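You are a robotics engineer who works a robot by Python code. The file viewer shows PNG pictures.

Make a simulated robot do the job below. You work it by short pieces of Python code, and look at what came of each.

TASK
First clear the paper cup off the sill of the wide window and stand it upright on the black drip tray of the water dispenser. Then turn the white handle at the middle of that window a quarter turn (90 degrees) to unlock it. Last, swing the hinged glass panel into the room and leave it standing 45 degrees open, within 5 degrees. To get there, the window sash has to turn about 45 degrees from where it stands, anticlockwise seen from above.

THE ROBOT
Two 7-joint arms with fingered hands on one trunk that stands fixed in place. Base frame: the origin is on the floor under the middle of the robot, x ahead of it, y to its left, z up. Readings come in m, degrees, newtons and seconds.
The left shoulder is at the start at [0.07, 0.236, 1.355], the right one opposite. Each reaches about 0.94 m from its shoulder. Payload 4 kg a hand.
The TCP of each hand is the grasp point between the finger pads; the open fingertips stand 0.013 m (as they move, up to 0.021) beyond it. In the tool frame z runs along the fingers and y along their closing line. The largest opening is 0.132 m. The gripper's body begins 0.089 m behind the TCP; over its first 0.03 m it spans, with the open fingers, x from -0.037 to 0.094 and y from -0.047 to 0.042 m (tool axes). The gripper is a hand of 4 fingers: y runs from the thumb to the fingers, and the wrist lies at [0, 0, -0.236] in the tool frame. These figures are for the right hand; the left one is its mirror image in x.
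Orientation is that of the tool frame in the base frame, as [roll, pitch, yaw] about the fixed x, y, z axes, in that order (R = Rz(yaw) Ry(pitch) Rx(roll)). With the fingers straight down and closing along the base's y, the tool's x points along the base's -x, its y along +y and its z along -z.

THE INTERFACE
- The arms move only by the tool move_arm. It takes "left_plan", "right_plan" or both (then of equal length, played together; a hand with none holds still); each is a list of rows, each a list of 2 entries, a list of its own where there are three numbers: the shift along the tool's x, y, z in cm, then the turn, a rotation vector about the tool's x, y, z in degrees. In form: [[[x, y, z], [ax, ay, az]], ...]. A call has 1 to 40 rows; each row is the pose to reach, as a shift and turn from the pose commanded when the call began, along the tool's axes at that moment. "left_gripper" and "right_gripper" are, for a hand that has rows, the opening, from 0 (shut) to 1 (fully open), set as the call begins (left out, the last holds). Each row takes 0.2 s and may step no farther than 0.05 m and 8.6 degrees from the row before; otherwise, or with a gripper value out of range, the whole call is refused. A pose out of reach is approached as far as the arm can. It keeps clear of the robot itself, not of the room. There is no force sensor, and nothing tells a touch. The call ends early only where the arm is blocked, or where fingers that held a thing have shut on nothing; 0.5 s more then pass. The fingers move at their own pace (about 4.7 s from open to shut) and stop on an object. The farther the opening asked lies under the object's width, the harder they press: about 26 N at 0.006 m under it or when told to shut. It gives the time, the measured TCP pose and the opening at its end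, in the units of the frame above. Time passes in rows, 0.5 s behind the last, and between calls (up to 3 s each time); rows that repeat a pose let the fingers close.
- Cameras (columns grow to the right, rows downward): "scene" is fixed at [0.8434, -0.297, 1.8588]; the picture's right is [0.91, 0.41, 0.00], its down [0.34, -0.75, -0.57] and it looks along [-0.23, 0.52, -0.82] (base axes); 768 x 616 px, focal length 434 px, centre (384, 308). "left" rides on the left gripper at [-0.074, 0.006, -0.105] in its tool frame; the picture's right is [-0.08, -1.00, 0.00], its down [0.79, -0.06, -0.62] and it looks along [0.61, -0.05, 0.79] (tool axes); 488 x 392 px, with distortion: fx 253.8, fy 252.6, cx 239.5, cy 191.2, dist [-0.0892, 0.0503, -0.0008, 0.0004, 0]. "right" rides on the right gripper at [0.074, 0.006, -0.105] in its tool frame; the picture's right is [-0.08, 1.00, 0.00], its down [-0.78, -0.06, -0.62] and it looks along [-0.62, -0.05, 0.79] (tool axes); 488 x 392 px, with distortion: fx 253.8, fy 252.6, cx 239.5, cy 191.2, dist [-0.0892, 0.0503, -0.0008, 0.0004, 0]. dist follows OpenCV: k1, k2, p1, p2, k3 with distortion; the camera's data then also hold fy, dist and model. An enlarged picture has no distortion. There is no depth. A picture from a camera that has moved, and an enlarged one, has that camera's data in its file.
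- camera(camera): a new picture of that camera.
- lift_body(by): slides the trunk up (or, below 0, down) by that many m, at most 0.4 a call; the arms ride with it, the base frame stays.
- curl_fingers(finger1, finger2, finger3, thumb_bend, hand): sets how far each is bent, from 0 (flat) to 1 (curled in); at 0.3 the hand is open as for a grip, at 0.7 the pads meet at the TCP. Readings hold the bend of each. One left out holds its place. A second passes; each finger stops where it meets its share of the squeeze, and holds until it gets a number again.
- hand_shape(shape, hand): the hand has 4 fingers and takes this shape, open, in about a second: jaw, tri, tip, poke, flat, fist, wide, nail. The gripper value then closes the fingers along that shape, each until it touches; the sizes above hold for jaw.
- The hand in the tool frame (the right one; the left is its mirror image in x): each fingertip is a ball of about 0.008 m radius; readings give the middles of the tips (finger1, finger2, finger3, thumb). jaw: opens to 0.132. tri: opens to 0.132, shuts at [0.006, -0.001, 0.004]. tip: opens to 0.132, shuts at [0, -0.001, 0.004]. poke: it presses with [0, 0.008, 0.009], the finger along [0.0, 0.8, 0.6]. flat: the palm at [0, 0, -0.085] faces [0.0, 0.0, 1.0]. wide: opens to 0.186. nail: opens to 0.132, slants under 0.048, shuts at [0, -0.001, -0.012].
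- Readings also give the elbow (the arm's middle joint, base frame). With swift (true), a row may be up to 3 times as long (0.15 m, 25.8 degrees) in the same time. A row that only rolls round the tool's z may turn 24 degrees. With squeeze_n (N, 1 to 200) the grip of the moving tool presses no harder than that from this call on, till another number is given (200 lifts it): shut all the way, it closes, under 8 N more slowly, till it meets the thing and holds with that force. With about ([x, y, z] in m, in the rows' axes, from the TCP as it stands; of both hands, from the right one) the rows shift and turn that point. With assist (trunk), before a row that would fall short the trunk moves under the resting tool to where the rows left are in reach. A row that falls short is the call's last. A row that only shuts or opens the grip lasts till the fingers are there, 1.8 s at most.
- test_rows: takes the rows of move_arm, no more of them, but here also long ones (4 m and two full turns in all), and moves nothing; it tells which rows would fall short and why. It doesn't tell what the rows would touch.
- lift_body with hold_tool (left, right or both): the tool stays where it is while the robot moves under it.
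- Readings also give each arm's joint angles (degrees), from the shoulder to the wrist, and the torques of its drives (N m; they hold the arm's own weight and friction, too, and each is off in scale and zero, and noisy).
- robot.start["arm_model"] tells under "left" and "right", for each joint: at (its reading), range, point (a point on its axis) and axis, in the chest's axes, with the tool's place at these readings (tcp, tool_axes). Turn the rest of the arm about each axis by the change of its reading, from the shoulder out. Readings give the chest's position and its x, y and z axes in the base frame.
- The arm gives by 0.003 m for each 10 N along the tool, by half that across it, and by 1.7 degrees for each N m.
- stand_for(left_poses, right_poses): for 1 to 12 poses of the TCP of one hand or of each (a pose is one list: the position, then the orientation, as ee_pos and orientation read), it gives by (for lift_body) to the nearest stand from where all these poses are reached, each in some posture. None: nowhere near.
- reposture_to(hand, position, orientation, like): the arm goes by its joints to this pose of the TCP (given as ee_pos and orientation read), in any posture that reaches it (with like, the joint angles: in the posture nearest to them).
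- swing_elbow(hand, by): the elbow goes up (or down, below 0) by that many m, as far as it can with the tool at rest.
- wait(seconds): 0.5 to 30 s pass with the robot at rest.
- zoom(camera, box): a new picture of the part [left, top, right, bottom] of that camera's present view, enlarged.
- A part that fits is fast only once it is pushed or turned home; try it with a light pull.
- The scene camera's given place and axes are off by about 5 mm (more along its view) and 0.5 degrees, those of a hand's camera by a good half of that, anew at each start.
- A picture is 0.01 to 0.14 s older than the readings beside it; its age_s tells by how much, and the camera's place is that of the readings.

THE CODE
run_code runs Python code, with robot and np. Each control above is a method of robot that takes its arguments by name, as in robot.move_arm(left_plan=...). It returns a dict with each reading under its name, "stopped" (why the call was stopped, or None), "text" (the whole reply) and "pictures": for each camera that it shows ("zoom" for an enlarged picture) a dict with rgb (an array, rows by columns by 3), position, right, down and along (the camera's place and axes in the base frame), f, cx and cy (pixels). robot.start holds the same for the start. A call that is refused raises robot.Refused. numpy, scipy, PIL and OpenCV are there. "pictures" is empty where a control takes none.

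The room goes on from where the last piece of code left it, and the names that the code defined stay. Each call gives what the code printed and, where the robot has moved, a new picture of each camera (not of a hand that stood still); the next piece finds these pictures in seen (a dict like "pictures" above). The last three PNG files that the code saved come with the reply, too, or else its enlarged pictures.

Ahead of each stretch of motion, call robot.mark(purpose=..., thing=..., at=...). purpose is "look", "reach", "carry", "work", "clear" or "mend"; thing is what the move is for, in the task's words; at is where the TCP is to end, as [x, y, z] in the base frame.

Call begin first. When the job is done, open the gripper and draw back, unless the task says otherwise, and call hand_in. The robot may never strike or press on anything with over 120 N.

Request:
begin()

```text
The code runs in /workdir/runs/start0.
time: 0.0
left_ee_pos: [0.3043, 0.3791, 1.1891]
left_orientation: [-179.8, -0.1, 179.9]
left_opening: 0.1318
left_shape: jaw
left_bend: [0.3, 0.3, 0.3, 0.3]
left_fingertips: [[-0.0223, 0.0739, 0.0048], [0.0002, 0.0738, 0.0053], [0.0228, 0.0744, 0.0055], [-0.0006, -0.0759, 0.0036]]
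left_joint angles: [15.0, 122.3, 2.0, 142.9, -73.4, 32.5, -126.0]
left_joint torques: [4.24, 10.56, 5.83, -4.24, 0.07, -0.02, -0.11]
left_elbow: [0.0496, 0.5279, 1.5425]
right_ee_pos: [0.482, 0.0549, 1.1922]
right_orientation: [179.9, -0.1, -180.0]
right_opening: 0.1317
right_shape: jaw
right_bend: [0.3, 0.3, 0.3, 0.3]
right_fingertips: [[0.0228, 0.0745, 0.005], [0.0001, 0.0737, 0.0044], [-0.0227, 0.0742, 0.0055], [0.0003, -0.0748, 0.0036]]
right_joint angles: [117.6, 2.4, -98.1, 88.8, -83.7, 27.6, 86.0]
right_joint torques: [25.98, 5.65, 9.57, -3.3, 0.06, -0.13, -0.03]
right_elbow: [0.379, -0.2194, 1.5118]
trunk travel left (down, up): [-0.834, 0.106]
chest position: [0.0035, 0.002, 1.3534]
chest axes: [[1.0, -0.0002, -0.0026], [0.0002, 1.0, -0.0018], [0.0026, 0.0018, 1.0]]
at 0 s; pictures: scene, right, left
```

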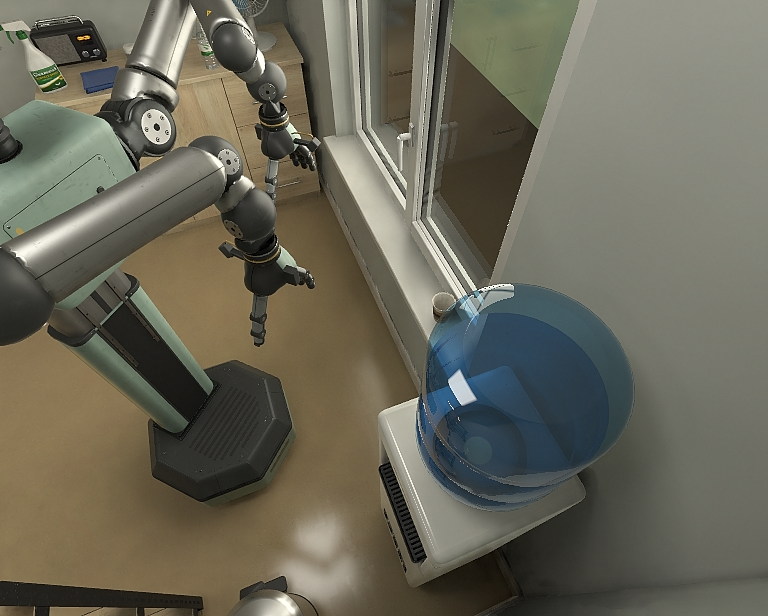

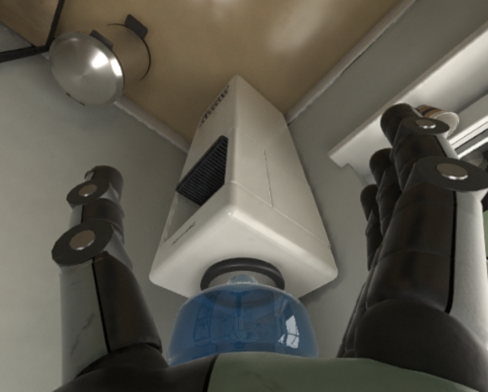

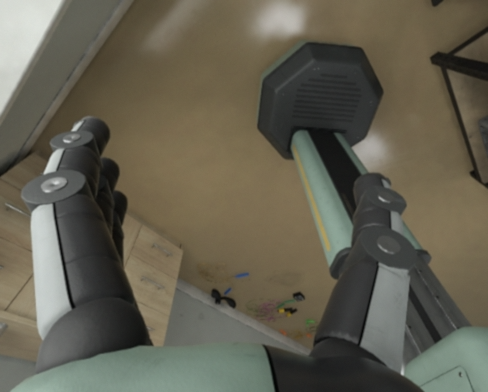

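```python
import json
print(robot.start.keys())
print(robot.start["arm_model"])
for k,v in robot.start["pictures"].items():
    print(k,{a:(b if a!='rgb' else b.shape) for a,b in v.items()})
from PIL import Image
def save(p,name,s=1):
    im=Image.fromarray(p['rgb'] if isinstance(p,dict) else p)
    if s!=1: im=im.resize((int(im.width*s),int(im.height*s)),Image.LANCZOS)
    im.save(name)
P0=robot.start["pictures"]
z1=robot.zoom(camera="scene",box=[300,0,600,320]); print(z1['text'])
z2=robot.zoom(camera="scene",box=[360,100,480,220])
z3=robot.zoom(camera="scene",box=[400,250,520,370])
```

```text
dict_keys(['stopped', 'text', 'time', 'left_ee_pos', 'left_orientation', 'left_opening', 'left_shape', 'left_bend', 'left_fingertips', 'left_joint angles', 'left_joint torques', 'left_elbow', 'right_ee_pos', 'right_orientation', 'right_opening', 'right_shape', 'right_bend', 'right_fingertips', 'right_joint angles', 'right_joint torques', 'right_elbow', 'trunk travel left (down, up)', 'chest position', 'chest axes', 'pictures', 'arm_model'])
{'left': {'at': [14.96, 122.31, 1.96, 142.94, -73.43, 32.53, -125.98], 'range': [[-66.0, 170.0], [-23.0, 147.0], [-147.0, 147.0], [2.0, 144.0], [-84.0, 84.0], [-115.0, 115.0], [-172.0, 172.0]], 'point': [[0.0664, 0.1599, 0.0007], [0.0664, 0.2331, 0.0009], [0.0519, 0.3211, 0.0548], [0.0481, 0.5258, 0.1897], [0.2622, 0.3494, 0.1397], [0.2967, 0.3743, 0.0737], [0.2969, 0.3745, 0.0187]], 'axis': [[0.0, -1.0, -0.0018], [0.9654, -0.0005, 0.2606], [0.1393, -0.8442, -0.5176], [0.2531, 0.5356, -0.8056], [-0.68, -0.4938, -0.5419], [-0.5874, 0.8093, -0.0004], [-0.0043, -0.0027, 1.0]], 'slides': [False, False, False, False, False, False, False], 'tcp': [0.2977, 0.3749, -0.1626], 'tool_axes': [[-1.0, 0.0001, -0.0043], [0.0001, 1.0, 0.0027], [0.0043, 0.0027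, -1.0]]}, 'right': {'at': [117.57, 2.44, -98.14, 88.83, -83.67, 27.59, 86.0], 'range': [[-66.0, 170.0], [-23.0, 147.0], [-147.0, 147.0], [2.0, 144.0], [-84.0, 84.0], [-115.0, 115.0], [-172.0, 172.0]], 'point': [[0.0664, -0.1647, 0.0002], [0.0664, -0.2379, 0.0], [0.1586, -0.2424, 0.0485], [0.3769, -0.2219, 0.1582], [0.4386, 0.0529, 0.1464], [0.4751, 0.0505, 0.077], [0.4753, 0.0507, 0.022]], 'axis': [[0.0, -1.0, -0.0018], [0.4651, 0.0016, -0.8852], [0.8844, -0.0434, 0.4646], [-0.4551, 0.1398, 0.8794], [0.8821, -0.0637, 0.4667], [0.0704, 0.9975, 0.0031], [0.0043, 0.0028, -1.0]], 'slides': [False, False, False, False, False, False, False], 'tcp': [0.4761, 0.0512, -0.1594], 'tool_axes': [[-1.0, 0.0006, -0.0043], [0.0006, 1.0, 0.0028], [0.0043, 0.0028, -1.0]]}}
scene {'position': array([ 0.8434, -0.297 ,  1.8588]), 'right': array([0.9133, 0.4072, 0.    ]), 'down': array([ 0.3355, -0.7525, -0.5668]), 'along': array([-0.2308,  0.5177, -0.8239]), 'f': 433.9, 'cx': 384.0, 'cy': 308.0, 'age_s': 0.09, 'rgb': (616, 768, 3)}
right {'position': array([0.4083, 0.0633, 1.2967]), 'right': array([ 7.930e-02,  9.968e-01, -2.000e-04]), 'down': array([ 0.7856, -0.0624,  0.6156]), 'along': array([ 0.6137, -0.0489, -0.7881]), 'f': 253.8, 'cx': 239.5, 'cy': 191.2, 'fy': 252.6, 'dist': array([-0.0892,  0.0503, -0.0008,  0.0004,  0.    ]), 'model': 'radial', 'age_s': 0.082, 'rgb': (392, 488, 3)}
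left {'position': array([0.3787, 0.3835, 1.2945]), 'right': array([ 0.0754, -0.9971,  0.002 ]), 'down': array([-0.7856, -0.0582,  0.6159]), 'along': array([-0.614 , -0.048 , -0.7878]), 'f': 253.8, 'cx': 239.5, 'cy': 191.2, 'fy': 252.6, 'dist': array([-0.0892,  0.0503, -0.0008,  0.0004,  0.    ]), 'model': 'radial', 'age_s': 0.093, 'rgb': (392, 488, 3)}
1.92 times; it has an f, cx and cy of its own
at 0 s; pictures: 002_zoom.png, 003_zoom.png, 004_zoom.png
```

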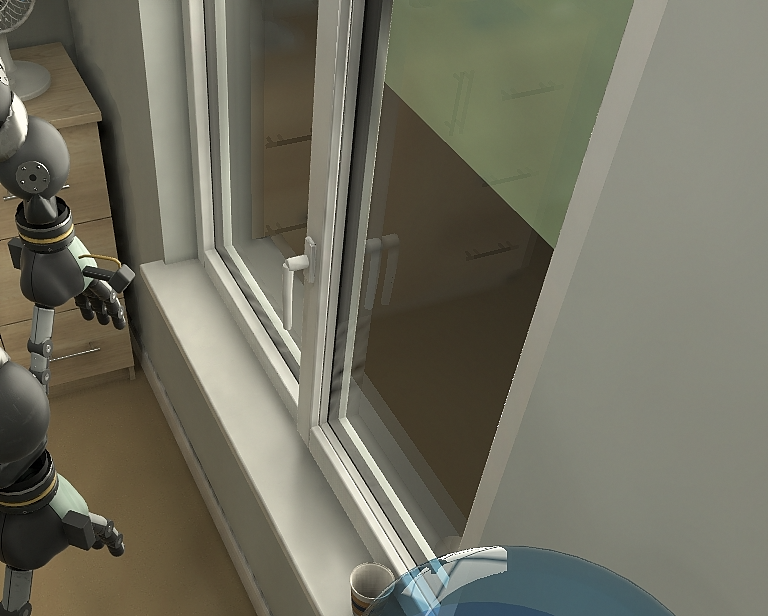

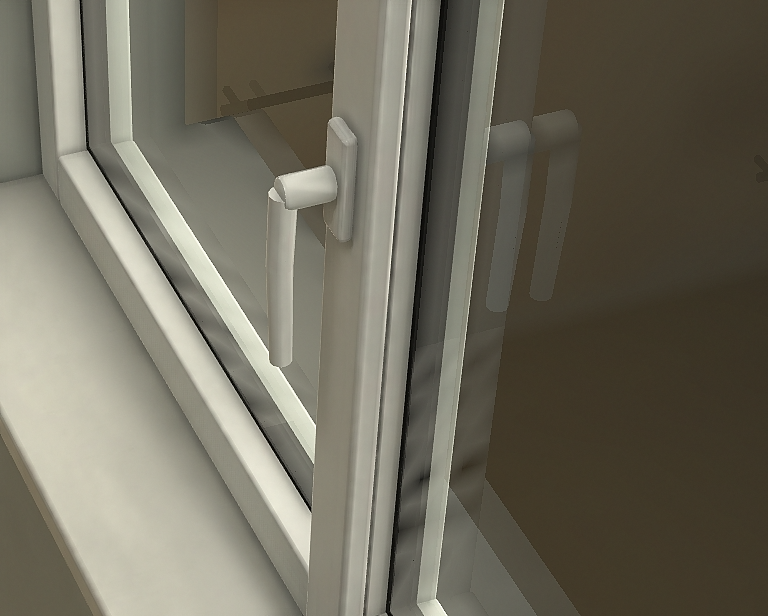

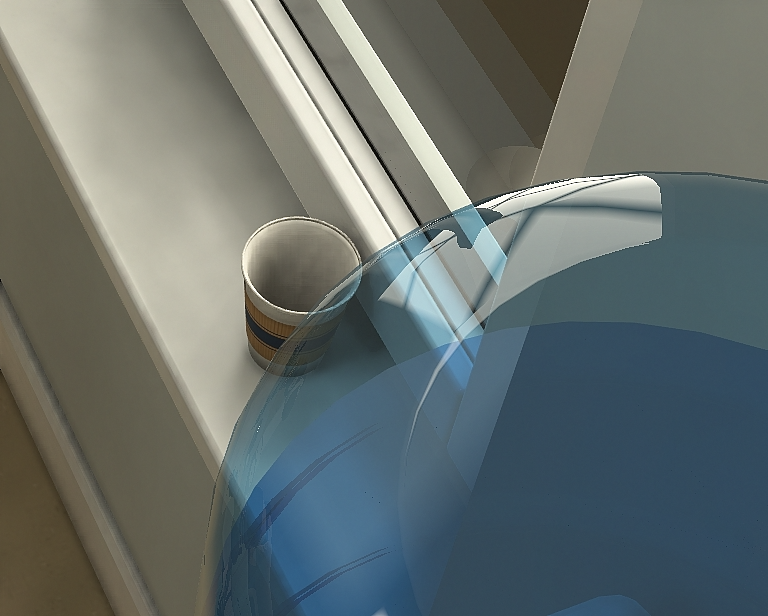

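```python
z4=robot.zoom(camera="scene",box=[340,380,620,604])
z5=robot.zoom(camera="right",box=[120,60,370,320])
z6=robot.zoom(camera="right",box=[300,20,488,220])
for z in (z4,z5,z6): print({a:(b if a!='rgb' else b.shape) for a,b in z['pictures']['zoom'].items()})
```

```text
{'position': array([ 0.8434, -0.297 ,  1.8588]), 'right': array([0.9133, 0.4072, 0.    ]), 'down': array([ 0.3355, -0.7525, -0.5668]), 'along': array([-0.2308,  0.5177, -0.8239]), 'f': 1190.1, 'cx': 120.7, 'cy': -196.7, 'age_s': 0.09, 'rgb': (616, 768, 3)}
{'position': array([0.4083, 0.0633, 1.2967]), 'right': array([ 7.930e-02,  9.968e-01, -2.000e-04]), 'down': array([ 0.7856, -0.0624,  0.6156]), 'along': array([ 0.6137, -0.0489, -0.7881]), 'f': 367.5, 'cx': 235.6, 'cy': 197.2, 'age_s': 0.082, 'rgb': (392, 488, 3)}
{'position': array([0.4083, 0.0633, 1.2967]), 'right': array([ 7.930e-02,  9.968e-01, -2.000e-04]), 'down': array([ 0.7856, -0.0624,  0.6156]), 'along': array([ 0.6137, -0.0489, -0.7881]), 'f': 475.9, 'cx': -8.2, 'cy': 334.8, 'age_s': 0.082, 'rgb': (392, 488, 3)}
at 0 s; pictures: 005_zoom.png, 006_zoom.png, 007_zoom.png
```

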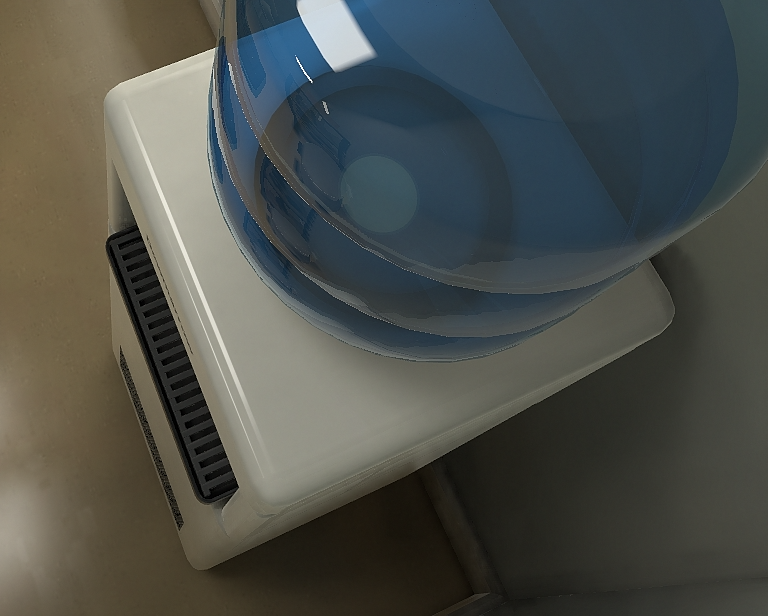

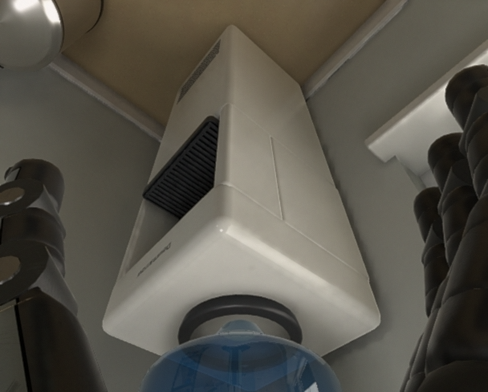

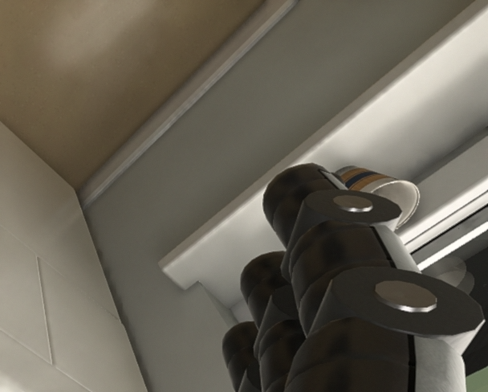

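```python
import cv2
from scipy.spatial.transform import Rotation as Rot
np.set_printoptions(precision=4,suppress=True)
def Z(z): return z['pictures']['zoom']
def ray(p,u,v):
    if 'dist' in p:
        K=np.array([[p['f'],0,p['cx']],[0,p.get('fy',p['f']),p['cy']],[0,0,1]])
        x,y=cv2.undistortPointsIter(np.array([[[u,v]]],float),K,np.array(p['dist']),None,None,(3,50,1e-8))[0,0]
    else: x=(u-p['cx'])/p['f']; y=(v-p['cy'])/p['f']
    d=x*np.array(p['right'])+y*np.array(p['down'])+np.array(p['along'])
    return np.array(p['position']),d/np.linalg.norm(d)
def proj(p,X):
    X=np.atleast_2d(np.array(X,float))-p['position']
    c=np.stack([X@p['right'],X@p['down'],X@p['along']],1)
    if 'dist' in p:
        K=np.array([[p['f'],0,p['cx']],[0,p.get('fy',p['f']),p['cy']],[0,0,1]])
        return cv2.projectPoints(c,np.zeros(3),np.zeros(3),K,np.array(p['dist']))[0][:,0].squeeze()
    return np.stack([p['cx']+p['f']*c[:,0]/c[:,2],p['cy']+p['f']*c[:,1]/c[:,2]],1).squeeze()
def tri(*obs):
    A=np.zeros((3,3));b=np.zeros(3);rs=[]
    for p,u,v in obs:
        o,d=ray(p,u,v);M=np.eye(3)-np.outer(d,d);A+=M;b+=M@o;rs.append((o,M))
    X=np.linalg.solve(A,b)
    return X,[round(float(np.linalg.norm(M@(X-o))),4) for o,M in rs]
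def onz(p,u,v,z):
    o,d=ray(p,u,v);return o+d*(z-o[2])/d[2]
def onplane(p,u,v,X0,n):
    o,d=ray(p,u,v);return o+d*((X0-o)@n)/(d@n)
S=P0['scene'];R0=P0['right'];L0=P0['left']
print('disp top corner near window/front',tri((Z(z4),112,92),(Z(z5),222,228)))
print('disp top corner far front',tri((Z(z4),268,508),(Z(z5),106,325)))
print('tray corner A',tri((Z(z4),108,236),(Z(z5),209,117)))
print('tray corner B',tri((Z(z4),203,503),(Z(z5),143,194)))
print('floor corner',onz(Z(z5),232,25,0),onz(Z(z4),197,570,0))
print('cup rim centre',tri((Z(z3),302,264),(Z(z6),395,205)))
# wall direction
a=onz(Z(z1),141,266,0.9);b=onz(Z(z1),318,612,0.9);print(a,b,np.degrees(np.arctan2(*(a-b)[1::-1])))
a=onz(Z(z6),160,263,0.9);b=onz(Z(z6),478,0,0.9);print(a,b,np.degrees(np.arctan2(*(b-a)[1::-1])))
a=onz(Z(z6),80,190,0);b=onz(Z(z6),266,0,0);print(a,b,np.degrees(np.arctan2(*(b-a)[1::-1])))
a=onz(Z(z1),142,367,0);b=onz(Z(z1),245,612,0);print(a,b,np.degrees(np.arctan2(*(a-b)[1::-1])))
```

```text
disp top corner near window/front (array([0.702 , 0.0167, 0.972 ]), [0.0075, 0.0075])
disp top corner far front (array([ 0.911 , -0.1938,  0.9566]), [0.0091, 0.0091])
tray corner A (array([ 0.7074, -0.0143,  0.6598]), [0.0041, 0.0041])
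tray corner B (array([ 0.8779, -0.1838,  0.6563]), [0.0067, 0.0067])
floor corner [0.7032 0.0279 0.    ] [ 0.912  -0.2047  0.    ]
cup rim centre (array([0.6874, 0.5353, 0.7216]), [0.013, 0.013])
[0.0647 0.9065 0.9   ] [0.6642 0.3105 0.9   ] 135.16880738594273
[0.6439 0.2041 0.9   ] [0.4544 0.3924 0.9   ] 135.17504205929433
[0.9259 0.2691 0.    ] [0.5216 0.6678 0.    ] 135.40235408923294
[-0.3964  1.5467  0.    ] [0.3187 0.8017 0.    ] 133.82421648432384
at 0 s; pictures: none, as the robot has not moved
```

```python
Q=Rot.from_euler('z',45,degrees=True).as_matrix()   # room -> base
def rm(X): return np.array(X)@Q
def bs(X): return np.array(X)@Q.T
NA=Q[:,0];NB=Q[:,1]
def ona(p,u,v,a): return rm(onplane(p,u,v,NA*a,NA))
def onb(p,u,v,b): return rm(onplane(p,u,v,NB*b,NB))
for uv in [(214,187),(127,270),(219,120),(143,198)]: print(uv,ona(Z(z5),*uv,0.51))
for uv in [(209,117),(143,194),(180,218),(214,186)]: print(uv,rm(onz(Z(z5),*uv,0.658)))
za=robot.zoom(camera="right",box=[150,120,270,260])
zb=robot.zoom(camera="right",box=[400,80,480,150])
zc=robot.zoom(camera="scene",box=[300,110,400,210])
save(Z(za),'a.png',2);save(Z(zb),'b.png',2);save(Z(zc),'c.png')
```

```text
(214, 187) [ 0.51   -0.498   0.8792]
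(127, 270) [ 0.51   -0.7425  0.8704]
(219, 120) [ 0.51   -0.4988  0.668 ]
(143, 198) [ 0.51   -0.7795  0.6314]
(209, 117) [ 0.4946 -0.5103  0.658 ]
(143, 194) [ 0.497  -0.7485  0.658 ]
(180, 218) [ 0.599  -0.7532  0.658 ]
(214, 186) [ 0.6019 -0.6306  0.658 ]
at 0 s; pictures: a.png, b.png, c.png
```

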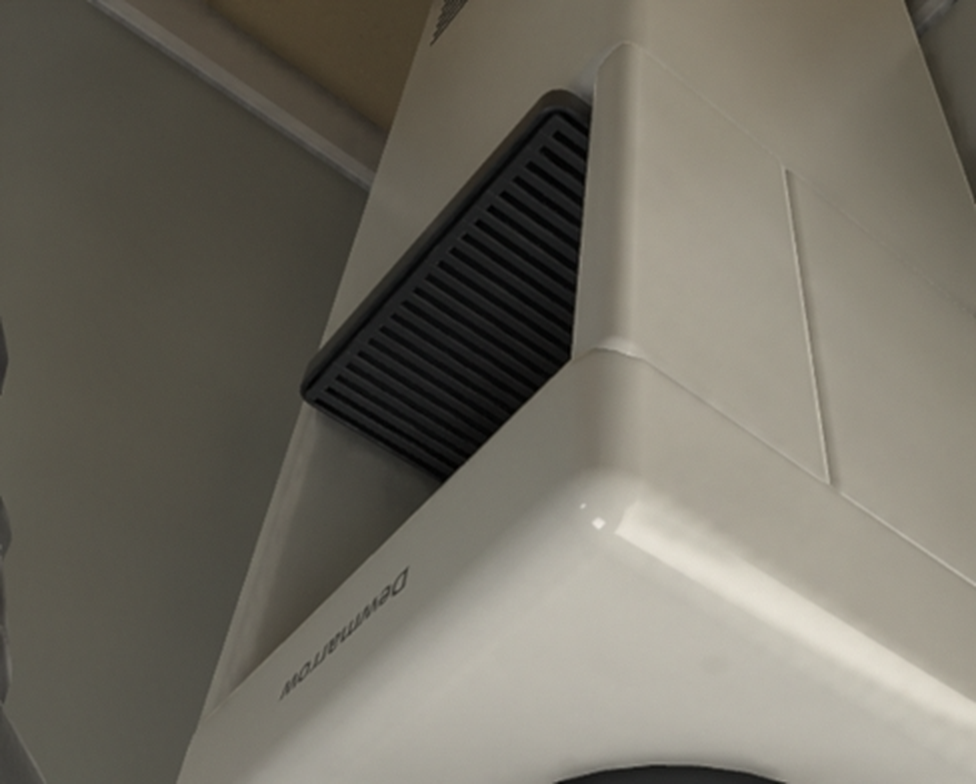

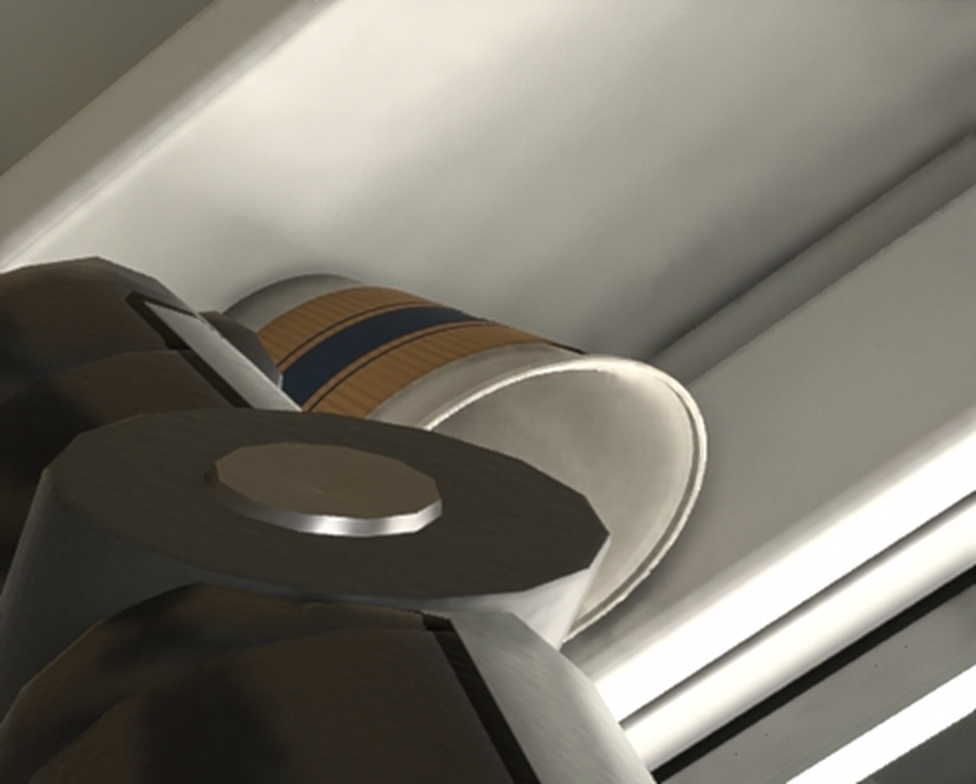

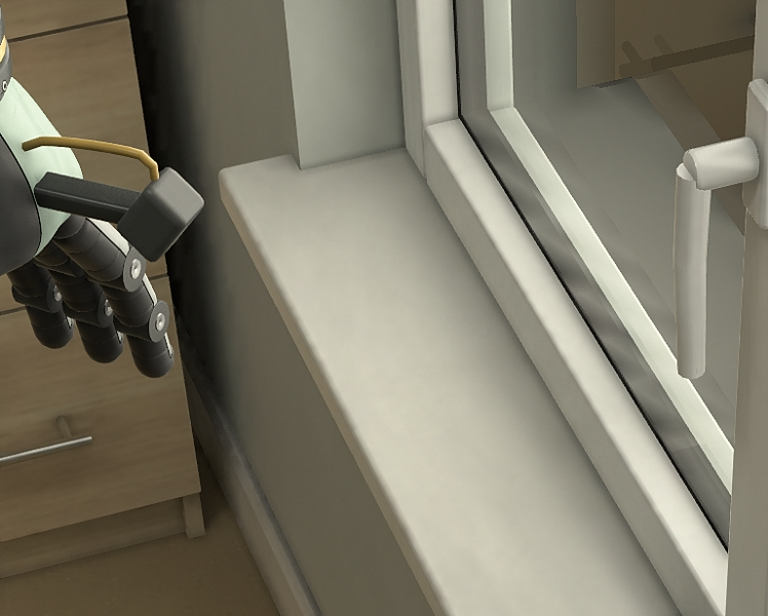

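```python
from scipy.optimize import least_squares
def fitcirc(obs,x0):
    def f(x):
        return np.array([np.linalg.norm(onz(p,u,v,x[2])[:2]-x[:2])-x[3] for p,u,v in obs])
    r=least_squares(f,x0);return r.x,r.fun
obs=[(Z(z3),u,v) for u,v in [(243,258),(255,230),(296,216),(340,229),(362,268),(345,303),(305,315),(262,299)]]+[(Z(zb),u/2,v/2) for u,v in [(430,426),(500,382),(590,359),(660,372),(700,410),(707,450),(690,510),(640,580),(570,640)]]
x,r=fitcirc(obs,[0.68,0.52,0.75,0.037]);print(x,rm(x[:3]),r)
for z in (0.65,0.67,0.69):
    print(z,'sill edge',rm(onz(Z(zb),0,132,z)),rm(onz(Z(zb),162,0,z)),rm(onz(Z(z3),0,45,z)),rm(onz(Z(z3),220,462,z)),rm(onz(Z(zc),222,172,z)),'reveal',rm(onz(Z(zc),301,168,z)),rm(onz(Z(zc),406,148,z)),rm(onz(Z(z6),200,282,z)))
    print('   cup base front',rm(onz(Z(z3),285,376,z)),rm(onz(Z(zb),140,140,z)))
# fingertips check
def T_of(r,h):
    return np.array(r[h+'_ee_pos']),Rot.from_euler('xyz',r[h+'_orientation'],degrees=True).as_matrix()
p,R=T_of(robot.start,'left')
print(proj(Z(zc),p+np.array(robot.start['left_fingertips'])@R.T))
AM=robot.start['arm_model']
def fk(h,q,chest):
    m=AM[h];R=np.eye(3);t=np.zeros(3);pts=[]
    for i in range(7):
        ax=np.array(m['axis'][i]);ax=ax/np.linalg.norm(ax);pt=np.array(m['point'][i])
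        pts.append(R@pt+t)
        Ri=cv2.Rodrigues(ax*np.radians(q[i]-m['at'][i]))[0]
        t=t+R@(pt-Ri@pt);R=R@Ri
    C=CH_AX
    return C@(R@np.array(m['tcp'])+t)+chest, C@R@np.array(m['tool_axes']).T, np.array(pts)@C.T+chest
CH_AX=np.array(robot.start['chest axes']).T
ch0=np.array(robot.start['chest position'])
for h in('left','right'): print(fk(h,robot.start[h+'_joint angles'],ch0),T_of(robot.start,h))
```

```text
[0.6917 0.5161 0.7398 0.0415] [ 0.854  -0.1242  0.7398] [-0.0024 -0.0072 -0.0137 -0.0126 -0.0053  0.0024  0.0059  0.0044 -0.0072
 -0.0019  0.003   0.0062  0.0082  0.0084  0.0071  0.0041  0.0007]
0.65 sill edge [ 0.7826 -0.1409  0.65  ] [ 0.7823 -0.0645  0.65  ] [0.7665 0.1732 0.65  ] [ 0.7716 -0.1973  0.65  ] [0.7655 0.9626 0.65  ] reveal [0.8224 0.9462 0.65  ] [0.9043 0.9418 0.65  ] [ 0.8435 -0.3332  0.65  ]
   cup base front [ 0.8369 -0.1539  0.65  ] [ 0.8367 -0.0997  0.65  ]
0.67 sill edge [ 0.7687 -0.1441  0.67  ] [ 0.7684 -0.07    0.67  ] [0.7602 0.157  0.67  ] [ 0.7652 -0.2074  0.67  ] [0.7592 0.9334 0.67  ] reveal [0.8152 0.9172 0.67  ] [0.8957 0.9129 0.67  ] [ 0.8278 -0.3304  0.67  ]
   cup base front [ 0.8295 -0.1647  0.67  ] [ 0.8211 -0.1042  0.67  ]
0.69 sill edge [ 0.7548 -0.1473  0.69  ] [ 0.7545 -0.0756  0.69  ] [0.7539 0.1408 0.69  ] [ 0.7589 -0.2175  0.69  ] [0.7529 0.9041 0.69  ] reveal [0.808  0.8882 0.69  ] [0.8872 0.884  0.69  ] [ 0.812  -0.3277  0.69  ]
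   cup base front [ 0.822  -0.1755  0.69  ] [ 0.8056 -0.1086  0.69  ]
[[174.9338 326.9979]
 [125.6597 313.5203]
 [ 77.4482 298.4878]
 [-75.1936 542.0994]]
(array([0.3015, 0.3765, 1.1898]), array([[-1.    ,  0.0008,  0.004 ],
       [ 0.0008,  1.    ,  0.0006],
       [-0.004 ,  0.0006, -1.    ]]), array([[0.0699, 0.1619, 1.3536],
       [0.0699, 0.2351, 1.3537],
       [0.0556, 0.3232, 1.4075],
       [0.0521, 0.5282, 1.542 ],
       [0.2661, 0.3516, 1.4921],
       [0.3006, 0.3764, 1.4261],
       [0.3008, 0.3765, 1.3711]])) (array([0.3043, 0.3791, 1.1891]), array([[-1.    ,  0.0017, -0.0018],
       [ 0.0017,  1.    , -0.0035],
       [ 0.0017, -0.0035, -1.    ]]))
(array([0.4791, 0.0531, 1.1931]), array([[-1.    ,  0.0006,  0.0021],
       [ 0.0006,  1.    ,  0.0011],
       [-0.0021,  0.0011, -1.    ]]), array([[ 0.0699, -0.1627,  1.3537],
       [ 0.0699, -0.2359,  1.3537],
       [ 0.1622, -0.2403,  1.402 ],
       [ 0.3807, -0.2194,  1.5112],
       [ 0.4423,  0.0554,  1.4989],
       [ 0.4786,  0.0528,  1.4295],
       [ 0.4787,  0.0529,  1.3745]])) (array([0.482 , 0.0549, 1.1922]), array([[-1.    ,  0.    , -0.0017],
       [-0.    ,  1.    ,  0.0017],
       [ 0.0017,  0.0017, -1.    ]]))
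at 0 s; pictures: none, as the robot has not moved
```

```python
def segs(p,minlen=60):
    g=cv2.cvtColor(p['rgb'],cv2.COLOR_RGB2GRAY)
    L=cv2.createLineSegmentDetector().detect(g)[0]
    if L is None: return []
    out=[]
    for x1,y1,x2,y2 in L.reshape(-1,4):
        l=np.hypot(x2-x1,y2-y1)
        if l>minlen:
            n=np.cross(ray(p,x1+.5,y1+.5)[1],ray(p,x2+.5,y2+.5)[1]);out.append((n/np.linalg.norm(n),l))
    return out
def manhattan(sg):
    N=np.array([s[0] for s in sg]);W=np.array([s[1] for s in sg]);w=np.zeros(3)
    for th in (0.03,0.012,0.006,0.004):
        D=Rot.from_rotvec(w).apply(N)@Q;k=np.abs(D).argmin(1);ok=np.abs(D).min(1)<th
        f=lambda w:((Rot.from_rotvec(w).apply(N)@Q)[np.arange(len(N)),k]*W/200)[ok]
        r=least_squares(f,w,loss='soft_l1',f_scale=0.001);w=r.x
    return w,np.bincount(k[ok]),r.fun.std()
sg=[]
for box in [[300,0,600,240],[300,120,560,330],[300,250,560,460],[340,380,620,604],[60,0,340,224],[180,0,420,200]]:
    sg+=segs(Z(robot.zoom(camera="scene",box=box)),90)
w,c,s=manhattan(sg);print(np.degrees(w),c,s);wS=w
sg=[]
for box in [[0,0,250,200],[240,0,488,200],[120,60,370,260],[130,150,380,350],[320,20,488,160]]:
    sg+=segs(Z(robot.zoom(camera="right",box=box)),60)
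w,c,s=manhattan(sg);print(np.degrees(w),c,s)
sg=[]
for box in [[0,0,250,200],[0,190,250,392],[0,0,150,120],[100,200,300,360]]:
    sg+=segs(Z(robot.zoom(camera="left",box=box)),60)
w,c,s=manhattan(sg);print(np.degrees(w),c,s)
zf1=Z(robot.zoom(camera="scene",box=[220,255,345,355]));zf2=Z(robot.zoom(camera="scene",box=[230,115,355,215]))
def mark(p,X,name,s=1,col=(255,0,0)):
    im=cv2.resize(p['rgb'],None,fx=s,fy=s,interpolation=cv2.INTER_CUBIC)
    for u,v in np.atleast_2d(proj(p,X)):
        if abs(u)<5000 and abs(v)<5000: cv2.circle(im,(int(round(u*s)),int(round(v*s))),2,col,-1)
    Image.fromarray(im).save(name)
for h,z,nm in(('right',zf1,'a.png'),('left',zf2,'b.png')):
    p,R=T_of(robot.start,h);X=p+np.array(robot.start[h+'_fingertips'])@R.T;print(proj(z,X));mark(z,X,nm)
```

```text
[ 0.2982  0.2156 -0.2566] [11 62 61] 0.0010670854437332797
[-0.2424 -0.0222 -0.0207] [ 7 38 22] 0.0010560236146789934
[ 0.2446  0.1402 -0.2947] [12 16  7] 0.0005751861107661474
[[459.7907 112.5231]
 [519.3939 135.591 ]
 [582.8198 159.4386]
 [263.4821 497.6871]]
[[528.8141 296.2026]
 [479.6673 282.7597]
 [431.5802 267.766 ]
 [279.3324 510.7487]]
at 0 s; pictures: a.png, b.png
```

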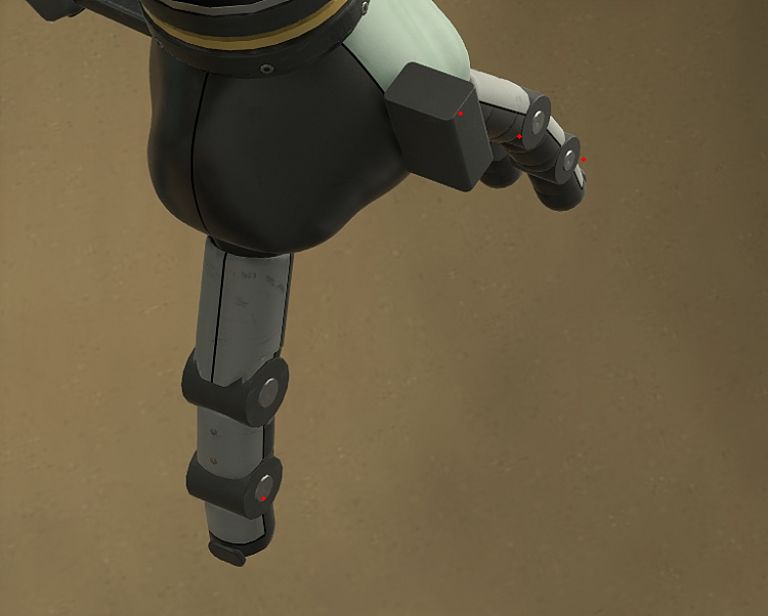

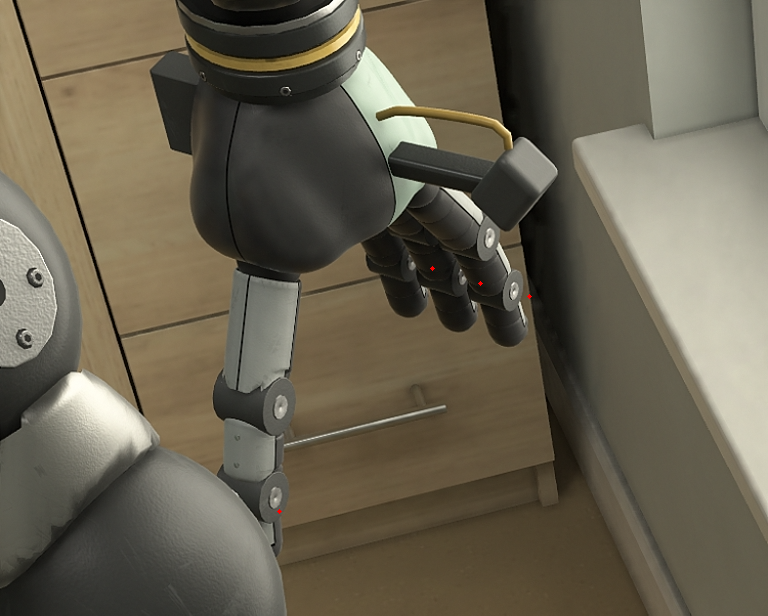

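```python
def corr(p,w,t):
    q=dict(p);Rr=Rot.from_rotvec(w)
    for k in('right','down','along'): q[k]=Rr.apply(p[k])
    q['position']=np.array(p['position'])+t;return q
tips={h:T_of(robot.start,h)[0]+np.array(robot.start[h+'_fingertips'])@T_of(robot.start,h)[1].T for h in('left','right')}
ob=[(zf1,tips['right'][2],(559,186)),(zf1,tips['right'][1],(497,164)),(zf1,tips['right'][3],(241,528)),(zf2,tips['left'][0],(506,327)),(zf2,tips['left'][1],(456,312)),(zf2,tips['left'][2],(407,298))]
def f(x):
    r=[(proj(corr(p,x[:3],x[3:]),X)-uv)/2.5 for p,X,uv in ob]
    return np.concatenate(r+[(x[:3]-wS)/np.radians([.04,.04,.15]),x[3:]/0.006])
r=least_squares(f,np.r_[wS,0,0,0]);cS=r.x;print(np.degrees(cS[:3]),cS[3:],r.fun)
def CS(p): return corr(p,cS[:3],cS[3:])
wR_t=T_of(robot.start,'right')[1].T@np.radians([-0.2424,-0.0222,-0.0207])
wL_t=T_of(robot.start,'left')[1].T@np.radians([0.2446,0.1402,-0.2947])
def camM(p): return np.stack([p['right'],p['down'],p['along']],1)
wR_c=camM(R0).T@np.radians([-0.2424,-0.0222,-0.0207]);wL_c=camM(L0).T@np.radians([0.2446,0.1402,-0.2947])
tR_c=np.zeros(3);tL_c=np.zeros(3)
def CR(p): return corr(p,camM(p)@wR_c,camM(p)@tR_c)
def CL(p): return corr(p,camM(p)@wL_c,camM(p)@tL_c)
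obs=[(CS(Z(z3)),u,v) for u,v in [(243,258),(255,230),(296,216),(340,229),(362,268),(345,303),(305,315),(262,299)]]+[(CR(Z(zb)),u/2,v/2) for u,v in [(430,426),(500,382),(590,359),(660,372),(700,410),(707,450),(690,510),(640,580),(570,640)]]
x,r=fitcirc(obs,[0.68,0.52,0.75,0.037]);print(x,rm(x[:3]),r)
for z in (0.65,0.67,0.69):
    print(z,'sill edge',rm(onz(CR(Z(zb)),0,132,z)),rm(onz(CR(Z(zb)),162,0,z)),rm(onz(CS(Z(z3)),0,45,z)),rm(onz(CS(Z(z3)),220,462,z)),rm(onz(CS(Z(zc)),222,172,z)),'reveal',rm(onz(CS(Z(zc)),301,168,z)),rm(onz(CS(Z(zc)),406,148,z)),rm(onz(CR(Z(z6)),200,282,z)))
    print('   cup base front',rm(onz(CS(Z(z3)),285,376,z)),rm(onz(CR(Z(zb)),140,140,z)))
for nm,a,b in [('top near',(112,92),(222,228)),('top far',(268,508),(106,325)),('trayA',(108,236),(209,117)),('trayB',(203,503),(143,194))]:
    X,e=tri((CS(Z(z4)),*a),(CR(Z(z5)),*b));print(nm,rm(X),e)
for a in(0.82,0.84,0.86,0.88,0.90): print(a,'hub end',ona(CS(Z(z2)),283,192,a),'lever tip',ona(CS(Z(z2)),280,362,a),'hub base',ona(CS(Z(z2)),331,183,a))
```

```text
[ 0.3032  0.2157 -0.3544] [0.0047 0.0029 0.0035] [ 0.2247  0.5671 -0.2994 -0.0137 -0.054  -0.2108 -0.3109 -0.5549  0.1014
  0.1813  0.5328 -0.1017  0.1263  0.0032 -0.6516  0.786   0.4778  0.5801]
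[0.6951 0.5362 0.7221 0.0386] [ 0.8707 -0.1123  0.7221] [-0.001  -0.0004 -0.0018 -0.0016 -0.0013  0.0006  0.0015  0.0006 -0.0018
 -0.0004  0.0005  0.0009  0.0016  0.0015  0.0009  0.0001  0.0002]
0.65 sill edge [ 0.7798 -0.1434  0.65  ] [ 0.7793 -0.0672  0.65  ] [0.7825 0.1856 0.65  ] [ 0.7846 -0.1893  0.65  ] [0.7881 0.9892 0.65  ] reveal [0.8456 0.9721 0.65  ] [0.9285 0.9673 0.65  ] [ 0.8409 -0.3353  0.65  ]
   cup base front [ 0.8508 -0.1459  0.65  ] [ 0.8336 -0.1024  0.65  ]
0.67 sill edge [ 0.766  -0.1466  0.67  ] [ 0.7656 -0.0727  0.67  ] [0.7761 0.1692 0.67  ] [ 0.7781 -0.1995  0.67  ] [0.7815 0.9596 0.67  ] reveal [0.8381 0.9428 0.67  ] [0.9197 0.938  0.67  ] [ 0.8252 -0.3325  0.67  ]
   cup base front [ 0.8432 -0.1568  0.67  ] [ 0.8181 -0.1068  0.67  ]
0.69 sill edge [ 0.7522 -0.1497  0.69  ] [ 0.7518 -0.0782  0.69  ] [0.7696 0.1528 0.69  ] [ 0.7716 -0.2097  0.69  ] [0.775  0.9299 0.69  ] reveal [0.8306 0.9134 0.69  ] [0.9108 0.9087 0.69  ] [ 0.8095 -0.3297  0.69  ]
   cup base front [ 0.8356 -0.1677  0.69  ] [ 0.8026 -0.1112  0.69  ]
top near [ 0.5116 -0.4826  0.9752] [0.0018, 0.0018]
top far [ 0.5094 -0.7785  0.9601] [0.0047, 0.0047]
trayA [ 0.4921 -0.5074  0.6696] [0.0022, 0.0022]
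trayB [ 0.4922 -0.7463  0.6649] [0.0015, 0.0015]
0.82 hub end [0.82   0.1687 1.1532] lever tip [0.82   0.1649 1.0466] hub base [0.82   0.1088 1.1954]
0.84 hub end [0.84   0.2143 1.1201] lever tip [0.84   0.2104 1.0086] hub base [0.84   0.1516 1.1643]
0.86 hub end [0.86   0.2599 1.087 ] lever tip [0.86   0.2558 0.9705] hub base [0.86   0.1944 1.1331]
0.88 hub end [0.88   0.3055 1.0539] lever tip [0.88   0.3012 0.9324] hub base [0.88   0.2372 1.102 ]
0.9 hub end [0.9    0.3511 1.0208] lever tip [0.9    0.3466 0.8943] hub base [0.9    0.28   1.0708]
at 0 s; pictures: none, as the robot has not moved
```

```python
y1=Z(robot.zoom(camera="scene",box=[0,400,330,616]));y2=Z(robot.zoom(camera="right",box=[0,0,170,140]));y3=Z(robot.zoom(camera="left",box=[290,0,488,220]))
save(y1,'a.png');save(y2,'b.png',2);save(y3,'c.png',2)
```

```text
at 0 s; pictures: a.png, b.png, c.png
```

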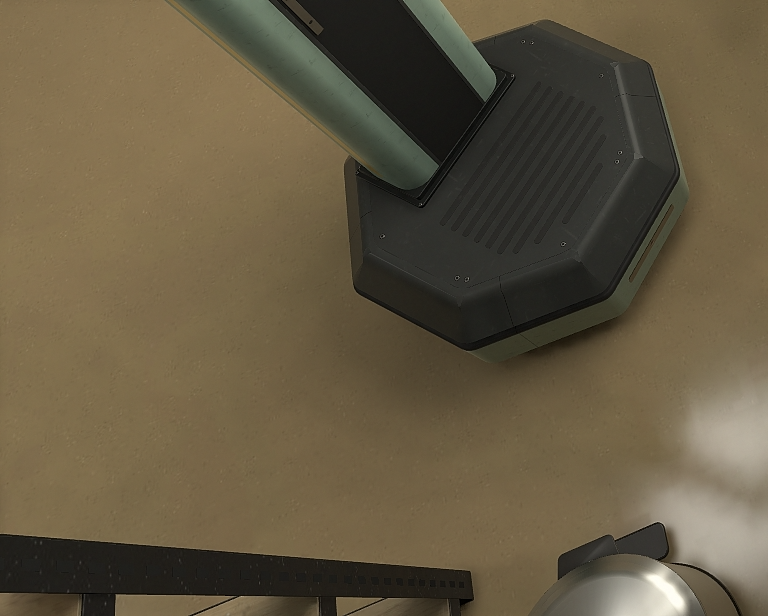

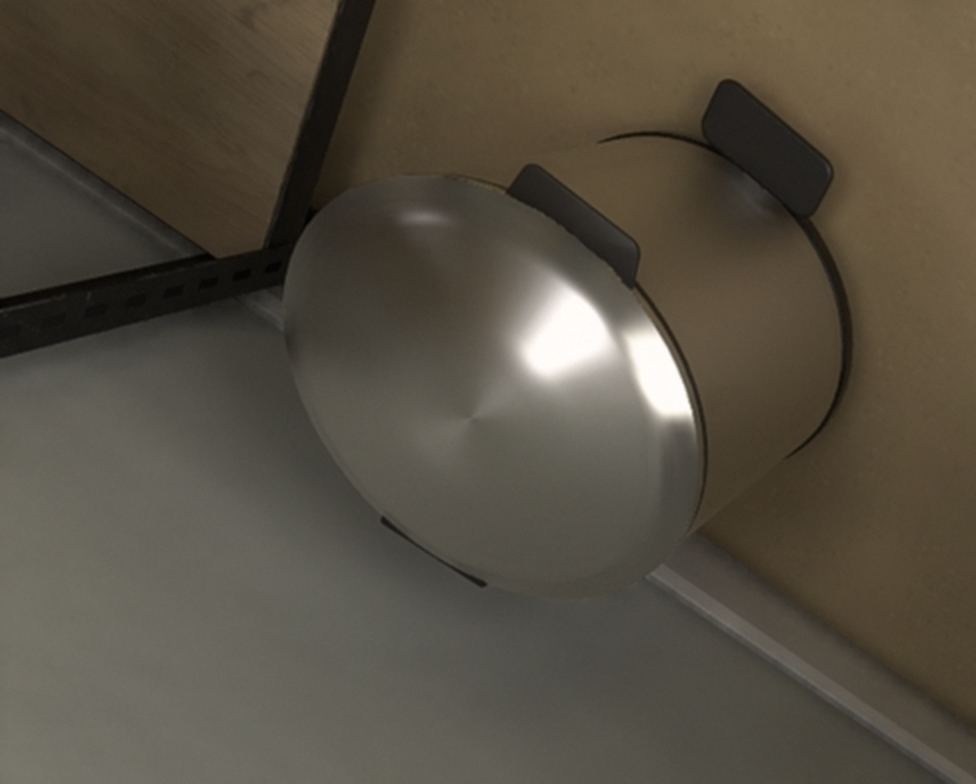

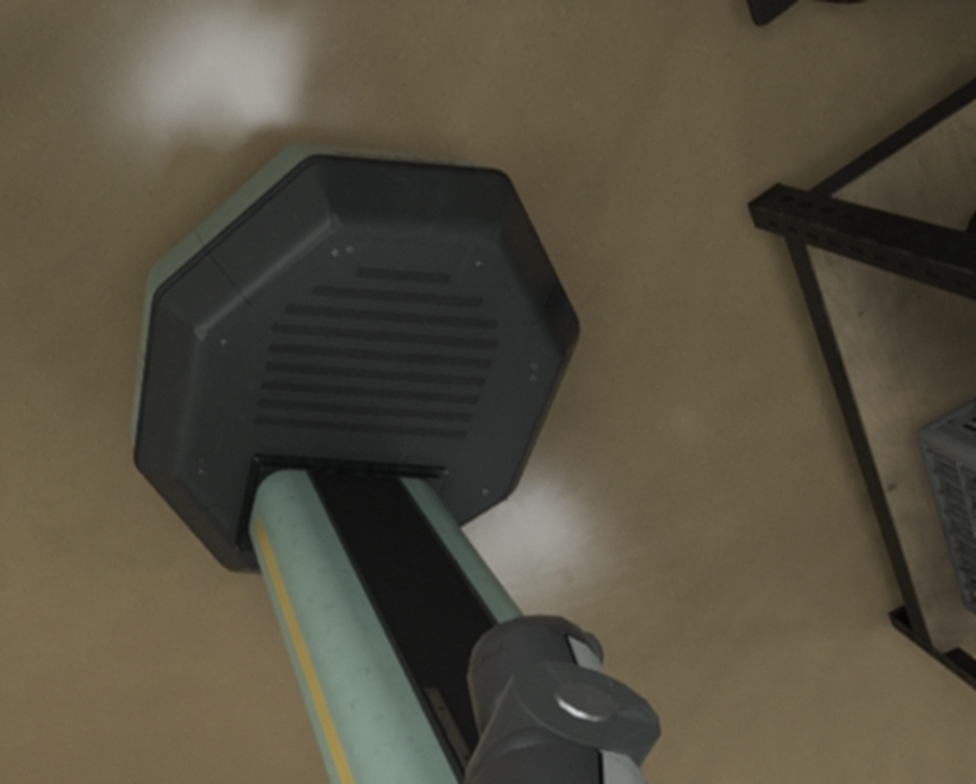

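```python
for X in (onz(CS(y1),472,572,0),onz(CS(y1),473,600,0),onz(CL(y3),375,103,0),onz(CL(y3),445,307,0),onz(CR(y2),365,40,0.02),onz(CR(y2),400,300,0.0)): print(X,rm(X))
def ik(h,p,R,chest,q0,wq=0.002):
    rg=np.array(AM[h]['range']);q0=np.clip(q0,rg[:,0]+1.1,rg[:,1]-1.1)
    def f(q):
        a,B,_=fk(h,q,chest)
        return np.r_[(a-p)*10,cv2.Rodrigues(B@R.T)[0][:,0]*3,np.radians(q-q0)*wq*10]
    r=least_squares(f,q0,bounds=(rg[:,0]+1,rg[:,1]-1),x_scale=50,max_nfev=60)
    return r.x,np.linalg.norm(r.fun[:3])/10,np.degrees(np.linalg.norm(r.fun[3:6])/3)
def Rh(yaw,tilt,roll=0):
    # left hand; yaw in room axes, tilt = down from horizontal, roll about the tool z; roll 0 = camera up
    R0_=np.array([[0,0,1],[0,1,0],[-1,0,0.]])
    return Rot.from_euler('z',45+yaw,degrees=True).as_matrix()@Rot.from_euler('y',tilt,degrees=True).as_matrix()@R0_@Rot.from_euler('z',roll,degrees=True).as_matrix()
def chest(z): return np.array([ch0[0],ch0[1],z])
def eul(R): return Rot.from_matrix(R).as_euler('xyz',degrees=True)
rng=np.random.default_rng(0)
def allik(h,p,R,cz,n=14):
    rg=np.array(AM[h]['range']);out=[]
    for i in range(n):
        q,e,a=ik(h,p,R,chest(cz),rng.uniform(rg[:,0],rg[:,1]),0.0002)
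        if e<0.001 and a<0.3: out.append((np.minimum(q-rg[:,0],rg[:,1]-q).min(),q,fk(h,q,chest(cz))[2][3]))
    return sorted(out,key=lambda t:-t[0])
qL=np.array(robot.start['left_joint angles'])
for cz in (0.9,1.0,1.1):
  for nm,p,R in [('grasp',bs([0.875,-0.112,0.695]),Rh(-10,15)),('pre',bs([0.72,-0.09,0.74]),Rh(-10,15)),('place',bs([0.55,-0.627,0.72]),Rh(-30,15))]:
    o=allik('left',p,R,cz,10)
    print(cz,nm,len(o))
    for m,q,e in o[:3]: print('    ',round(m),q.round(),e)
```

```text
[ 0.2369 -0.5189  0.    ] [-0.1994 -0.5345  0.    ]
[ 0.2602 -0.5473  0.    ] [-0.203 -0.571  0.   ]
[ 0.227  -0.5248  0.    ] [-0.2106 -0.5317  0.    ]
[-0.3807 -1.132   0.    ] [-1.0696 -0.5313  0.    ]
[ 0.416  -0.4101  0.02  ] [ 0.0041 -0.5841  0.02  ]
[ 0.818 -0.495  0.   ] [ 0.2284 -0.9284  0.    ]
0.9 grasp 8
     16 [  95.   70. -116.  101.   -6.  -63. -156.] [0.2135 0.5529 0.898 ]
     15 [ 29.  63. -38. 101.  15. -61. 157.] [0.1761 0.5354 0.7583]
     7 [  80.   72. -100.  102.   -2.  -63. -165.] [0.2037 0.556  0.8724]
0.9 pre 7
     12 [  27.   72.  -29.  132.  -43.  -86. -147.] [0.1479 0.5616 0.8056]
     4 [ 112.   74. -143.  132.   44.  -86.  163.] [0.1835 0.5643 0.9186]
     1 [ 13.  24. -15. 130.  83. -60.  52.] [0.1717 0.3706 0.5954]
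0.9 place 5
     14 [ 71.  -6. -83.  53.  20. -72. 158.] [0.3945 0.1686 0.7914]
     13 [ 71.  -6. -83.  53.  20. -72. 159.] [0.3947 0.1688 0.7917]
     10 [ 72.  -5. -83.  54.  17. -73. 162.] [0.3964 0.1713 0.7956]
1.0 grasp 7
     32 [ 14.   9.  14.  92.  21. -33.  88.] [0.183  0.2957 0.676 ]
     10 [ 37.  62. -63.  91.  29. -55. 162.] [0.1951 0.5278 0.8578]
     4 [  75.   65. -112.   92.   18.  -61. -168.] [0.2359 0.5367 0.9445]
1.0 pre 7
     19 [ -2.  -4.   8. 124.  36. -40.  68.] [0.0869 0.2167 0.6524]
     13 [  85.   65. -110.  122.  -71.  -89.  -89.] [0.2441 0.5363 0.9758]
     3 [ -63.  124.   15.  125.   20.  -86. -149.] [0.2606 0.5201 1.0641]
1.0 place 8
     12 [  76.  -11. -104.   41.  -17.  -65. -148.] [0.3925 0.1368 0.9113]
     11 [ 63. -12. -86.  38.  28. -61. 158.] [0.3671 0.1311 0.8502]
     6 [  80.  -17. -115.   35.  -35.  -57. -125.] [0.3868 0.1057 0.9334]
1.1 grasp 9
     51 [ 12.  28. -14.  77.  31. -28. 120.] [0.1634 0.3917 0.803 ]
     41 [ 11.  18.  -0.  77.  26. -23. 107.] [0.164  0.3441 0.7826]
     41 [ 11.  18.   1.  77.  25. -22. 106.] [0.1644 0.3404 0.7815]
1.1 pre 6
     33 [ -9.  16.  -7. 111.  45. -32.  94.] [0.046  0.3268 0.7646]
     33 [-10.  13.  -5. 111.  42. -31.  92.] [0.0444 0.3113 0.7609]
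     28 [ -9.   5.   2. 112.  35. -28.  87.] [0.044  0.2652 0.7538]
1.1 place 0
at 0 s; pictures: none, as the robot has not moved
```

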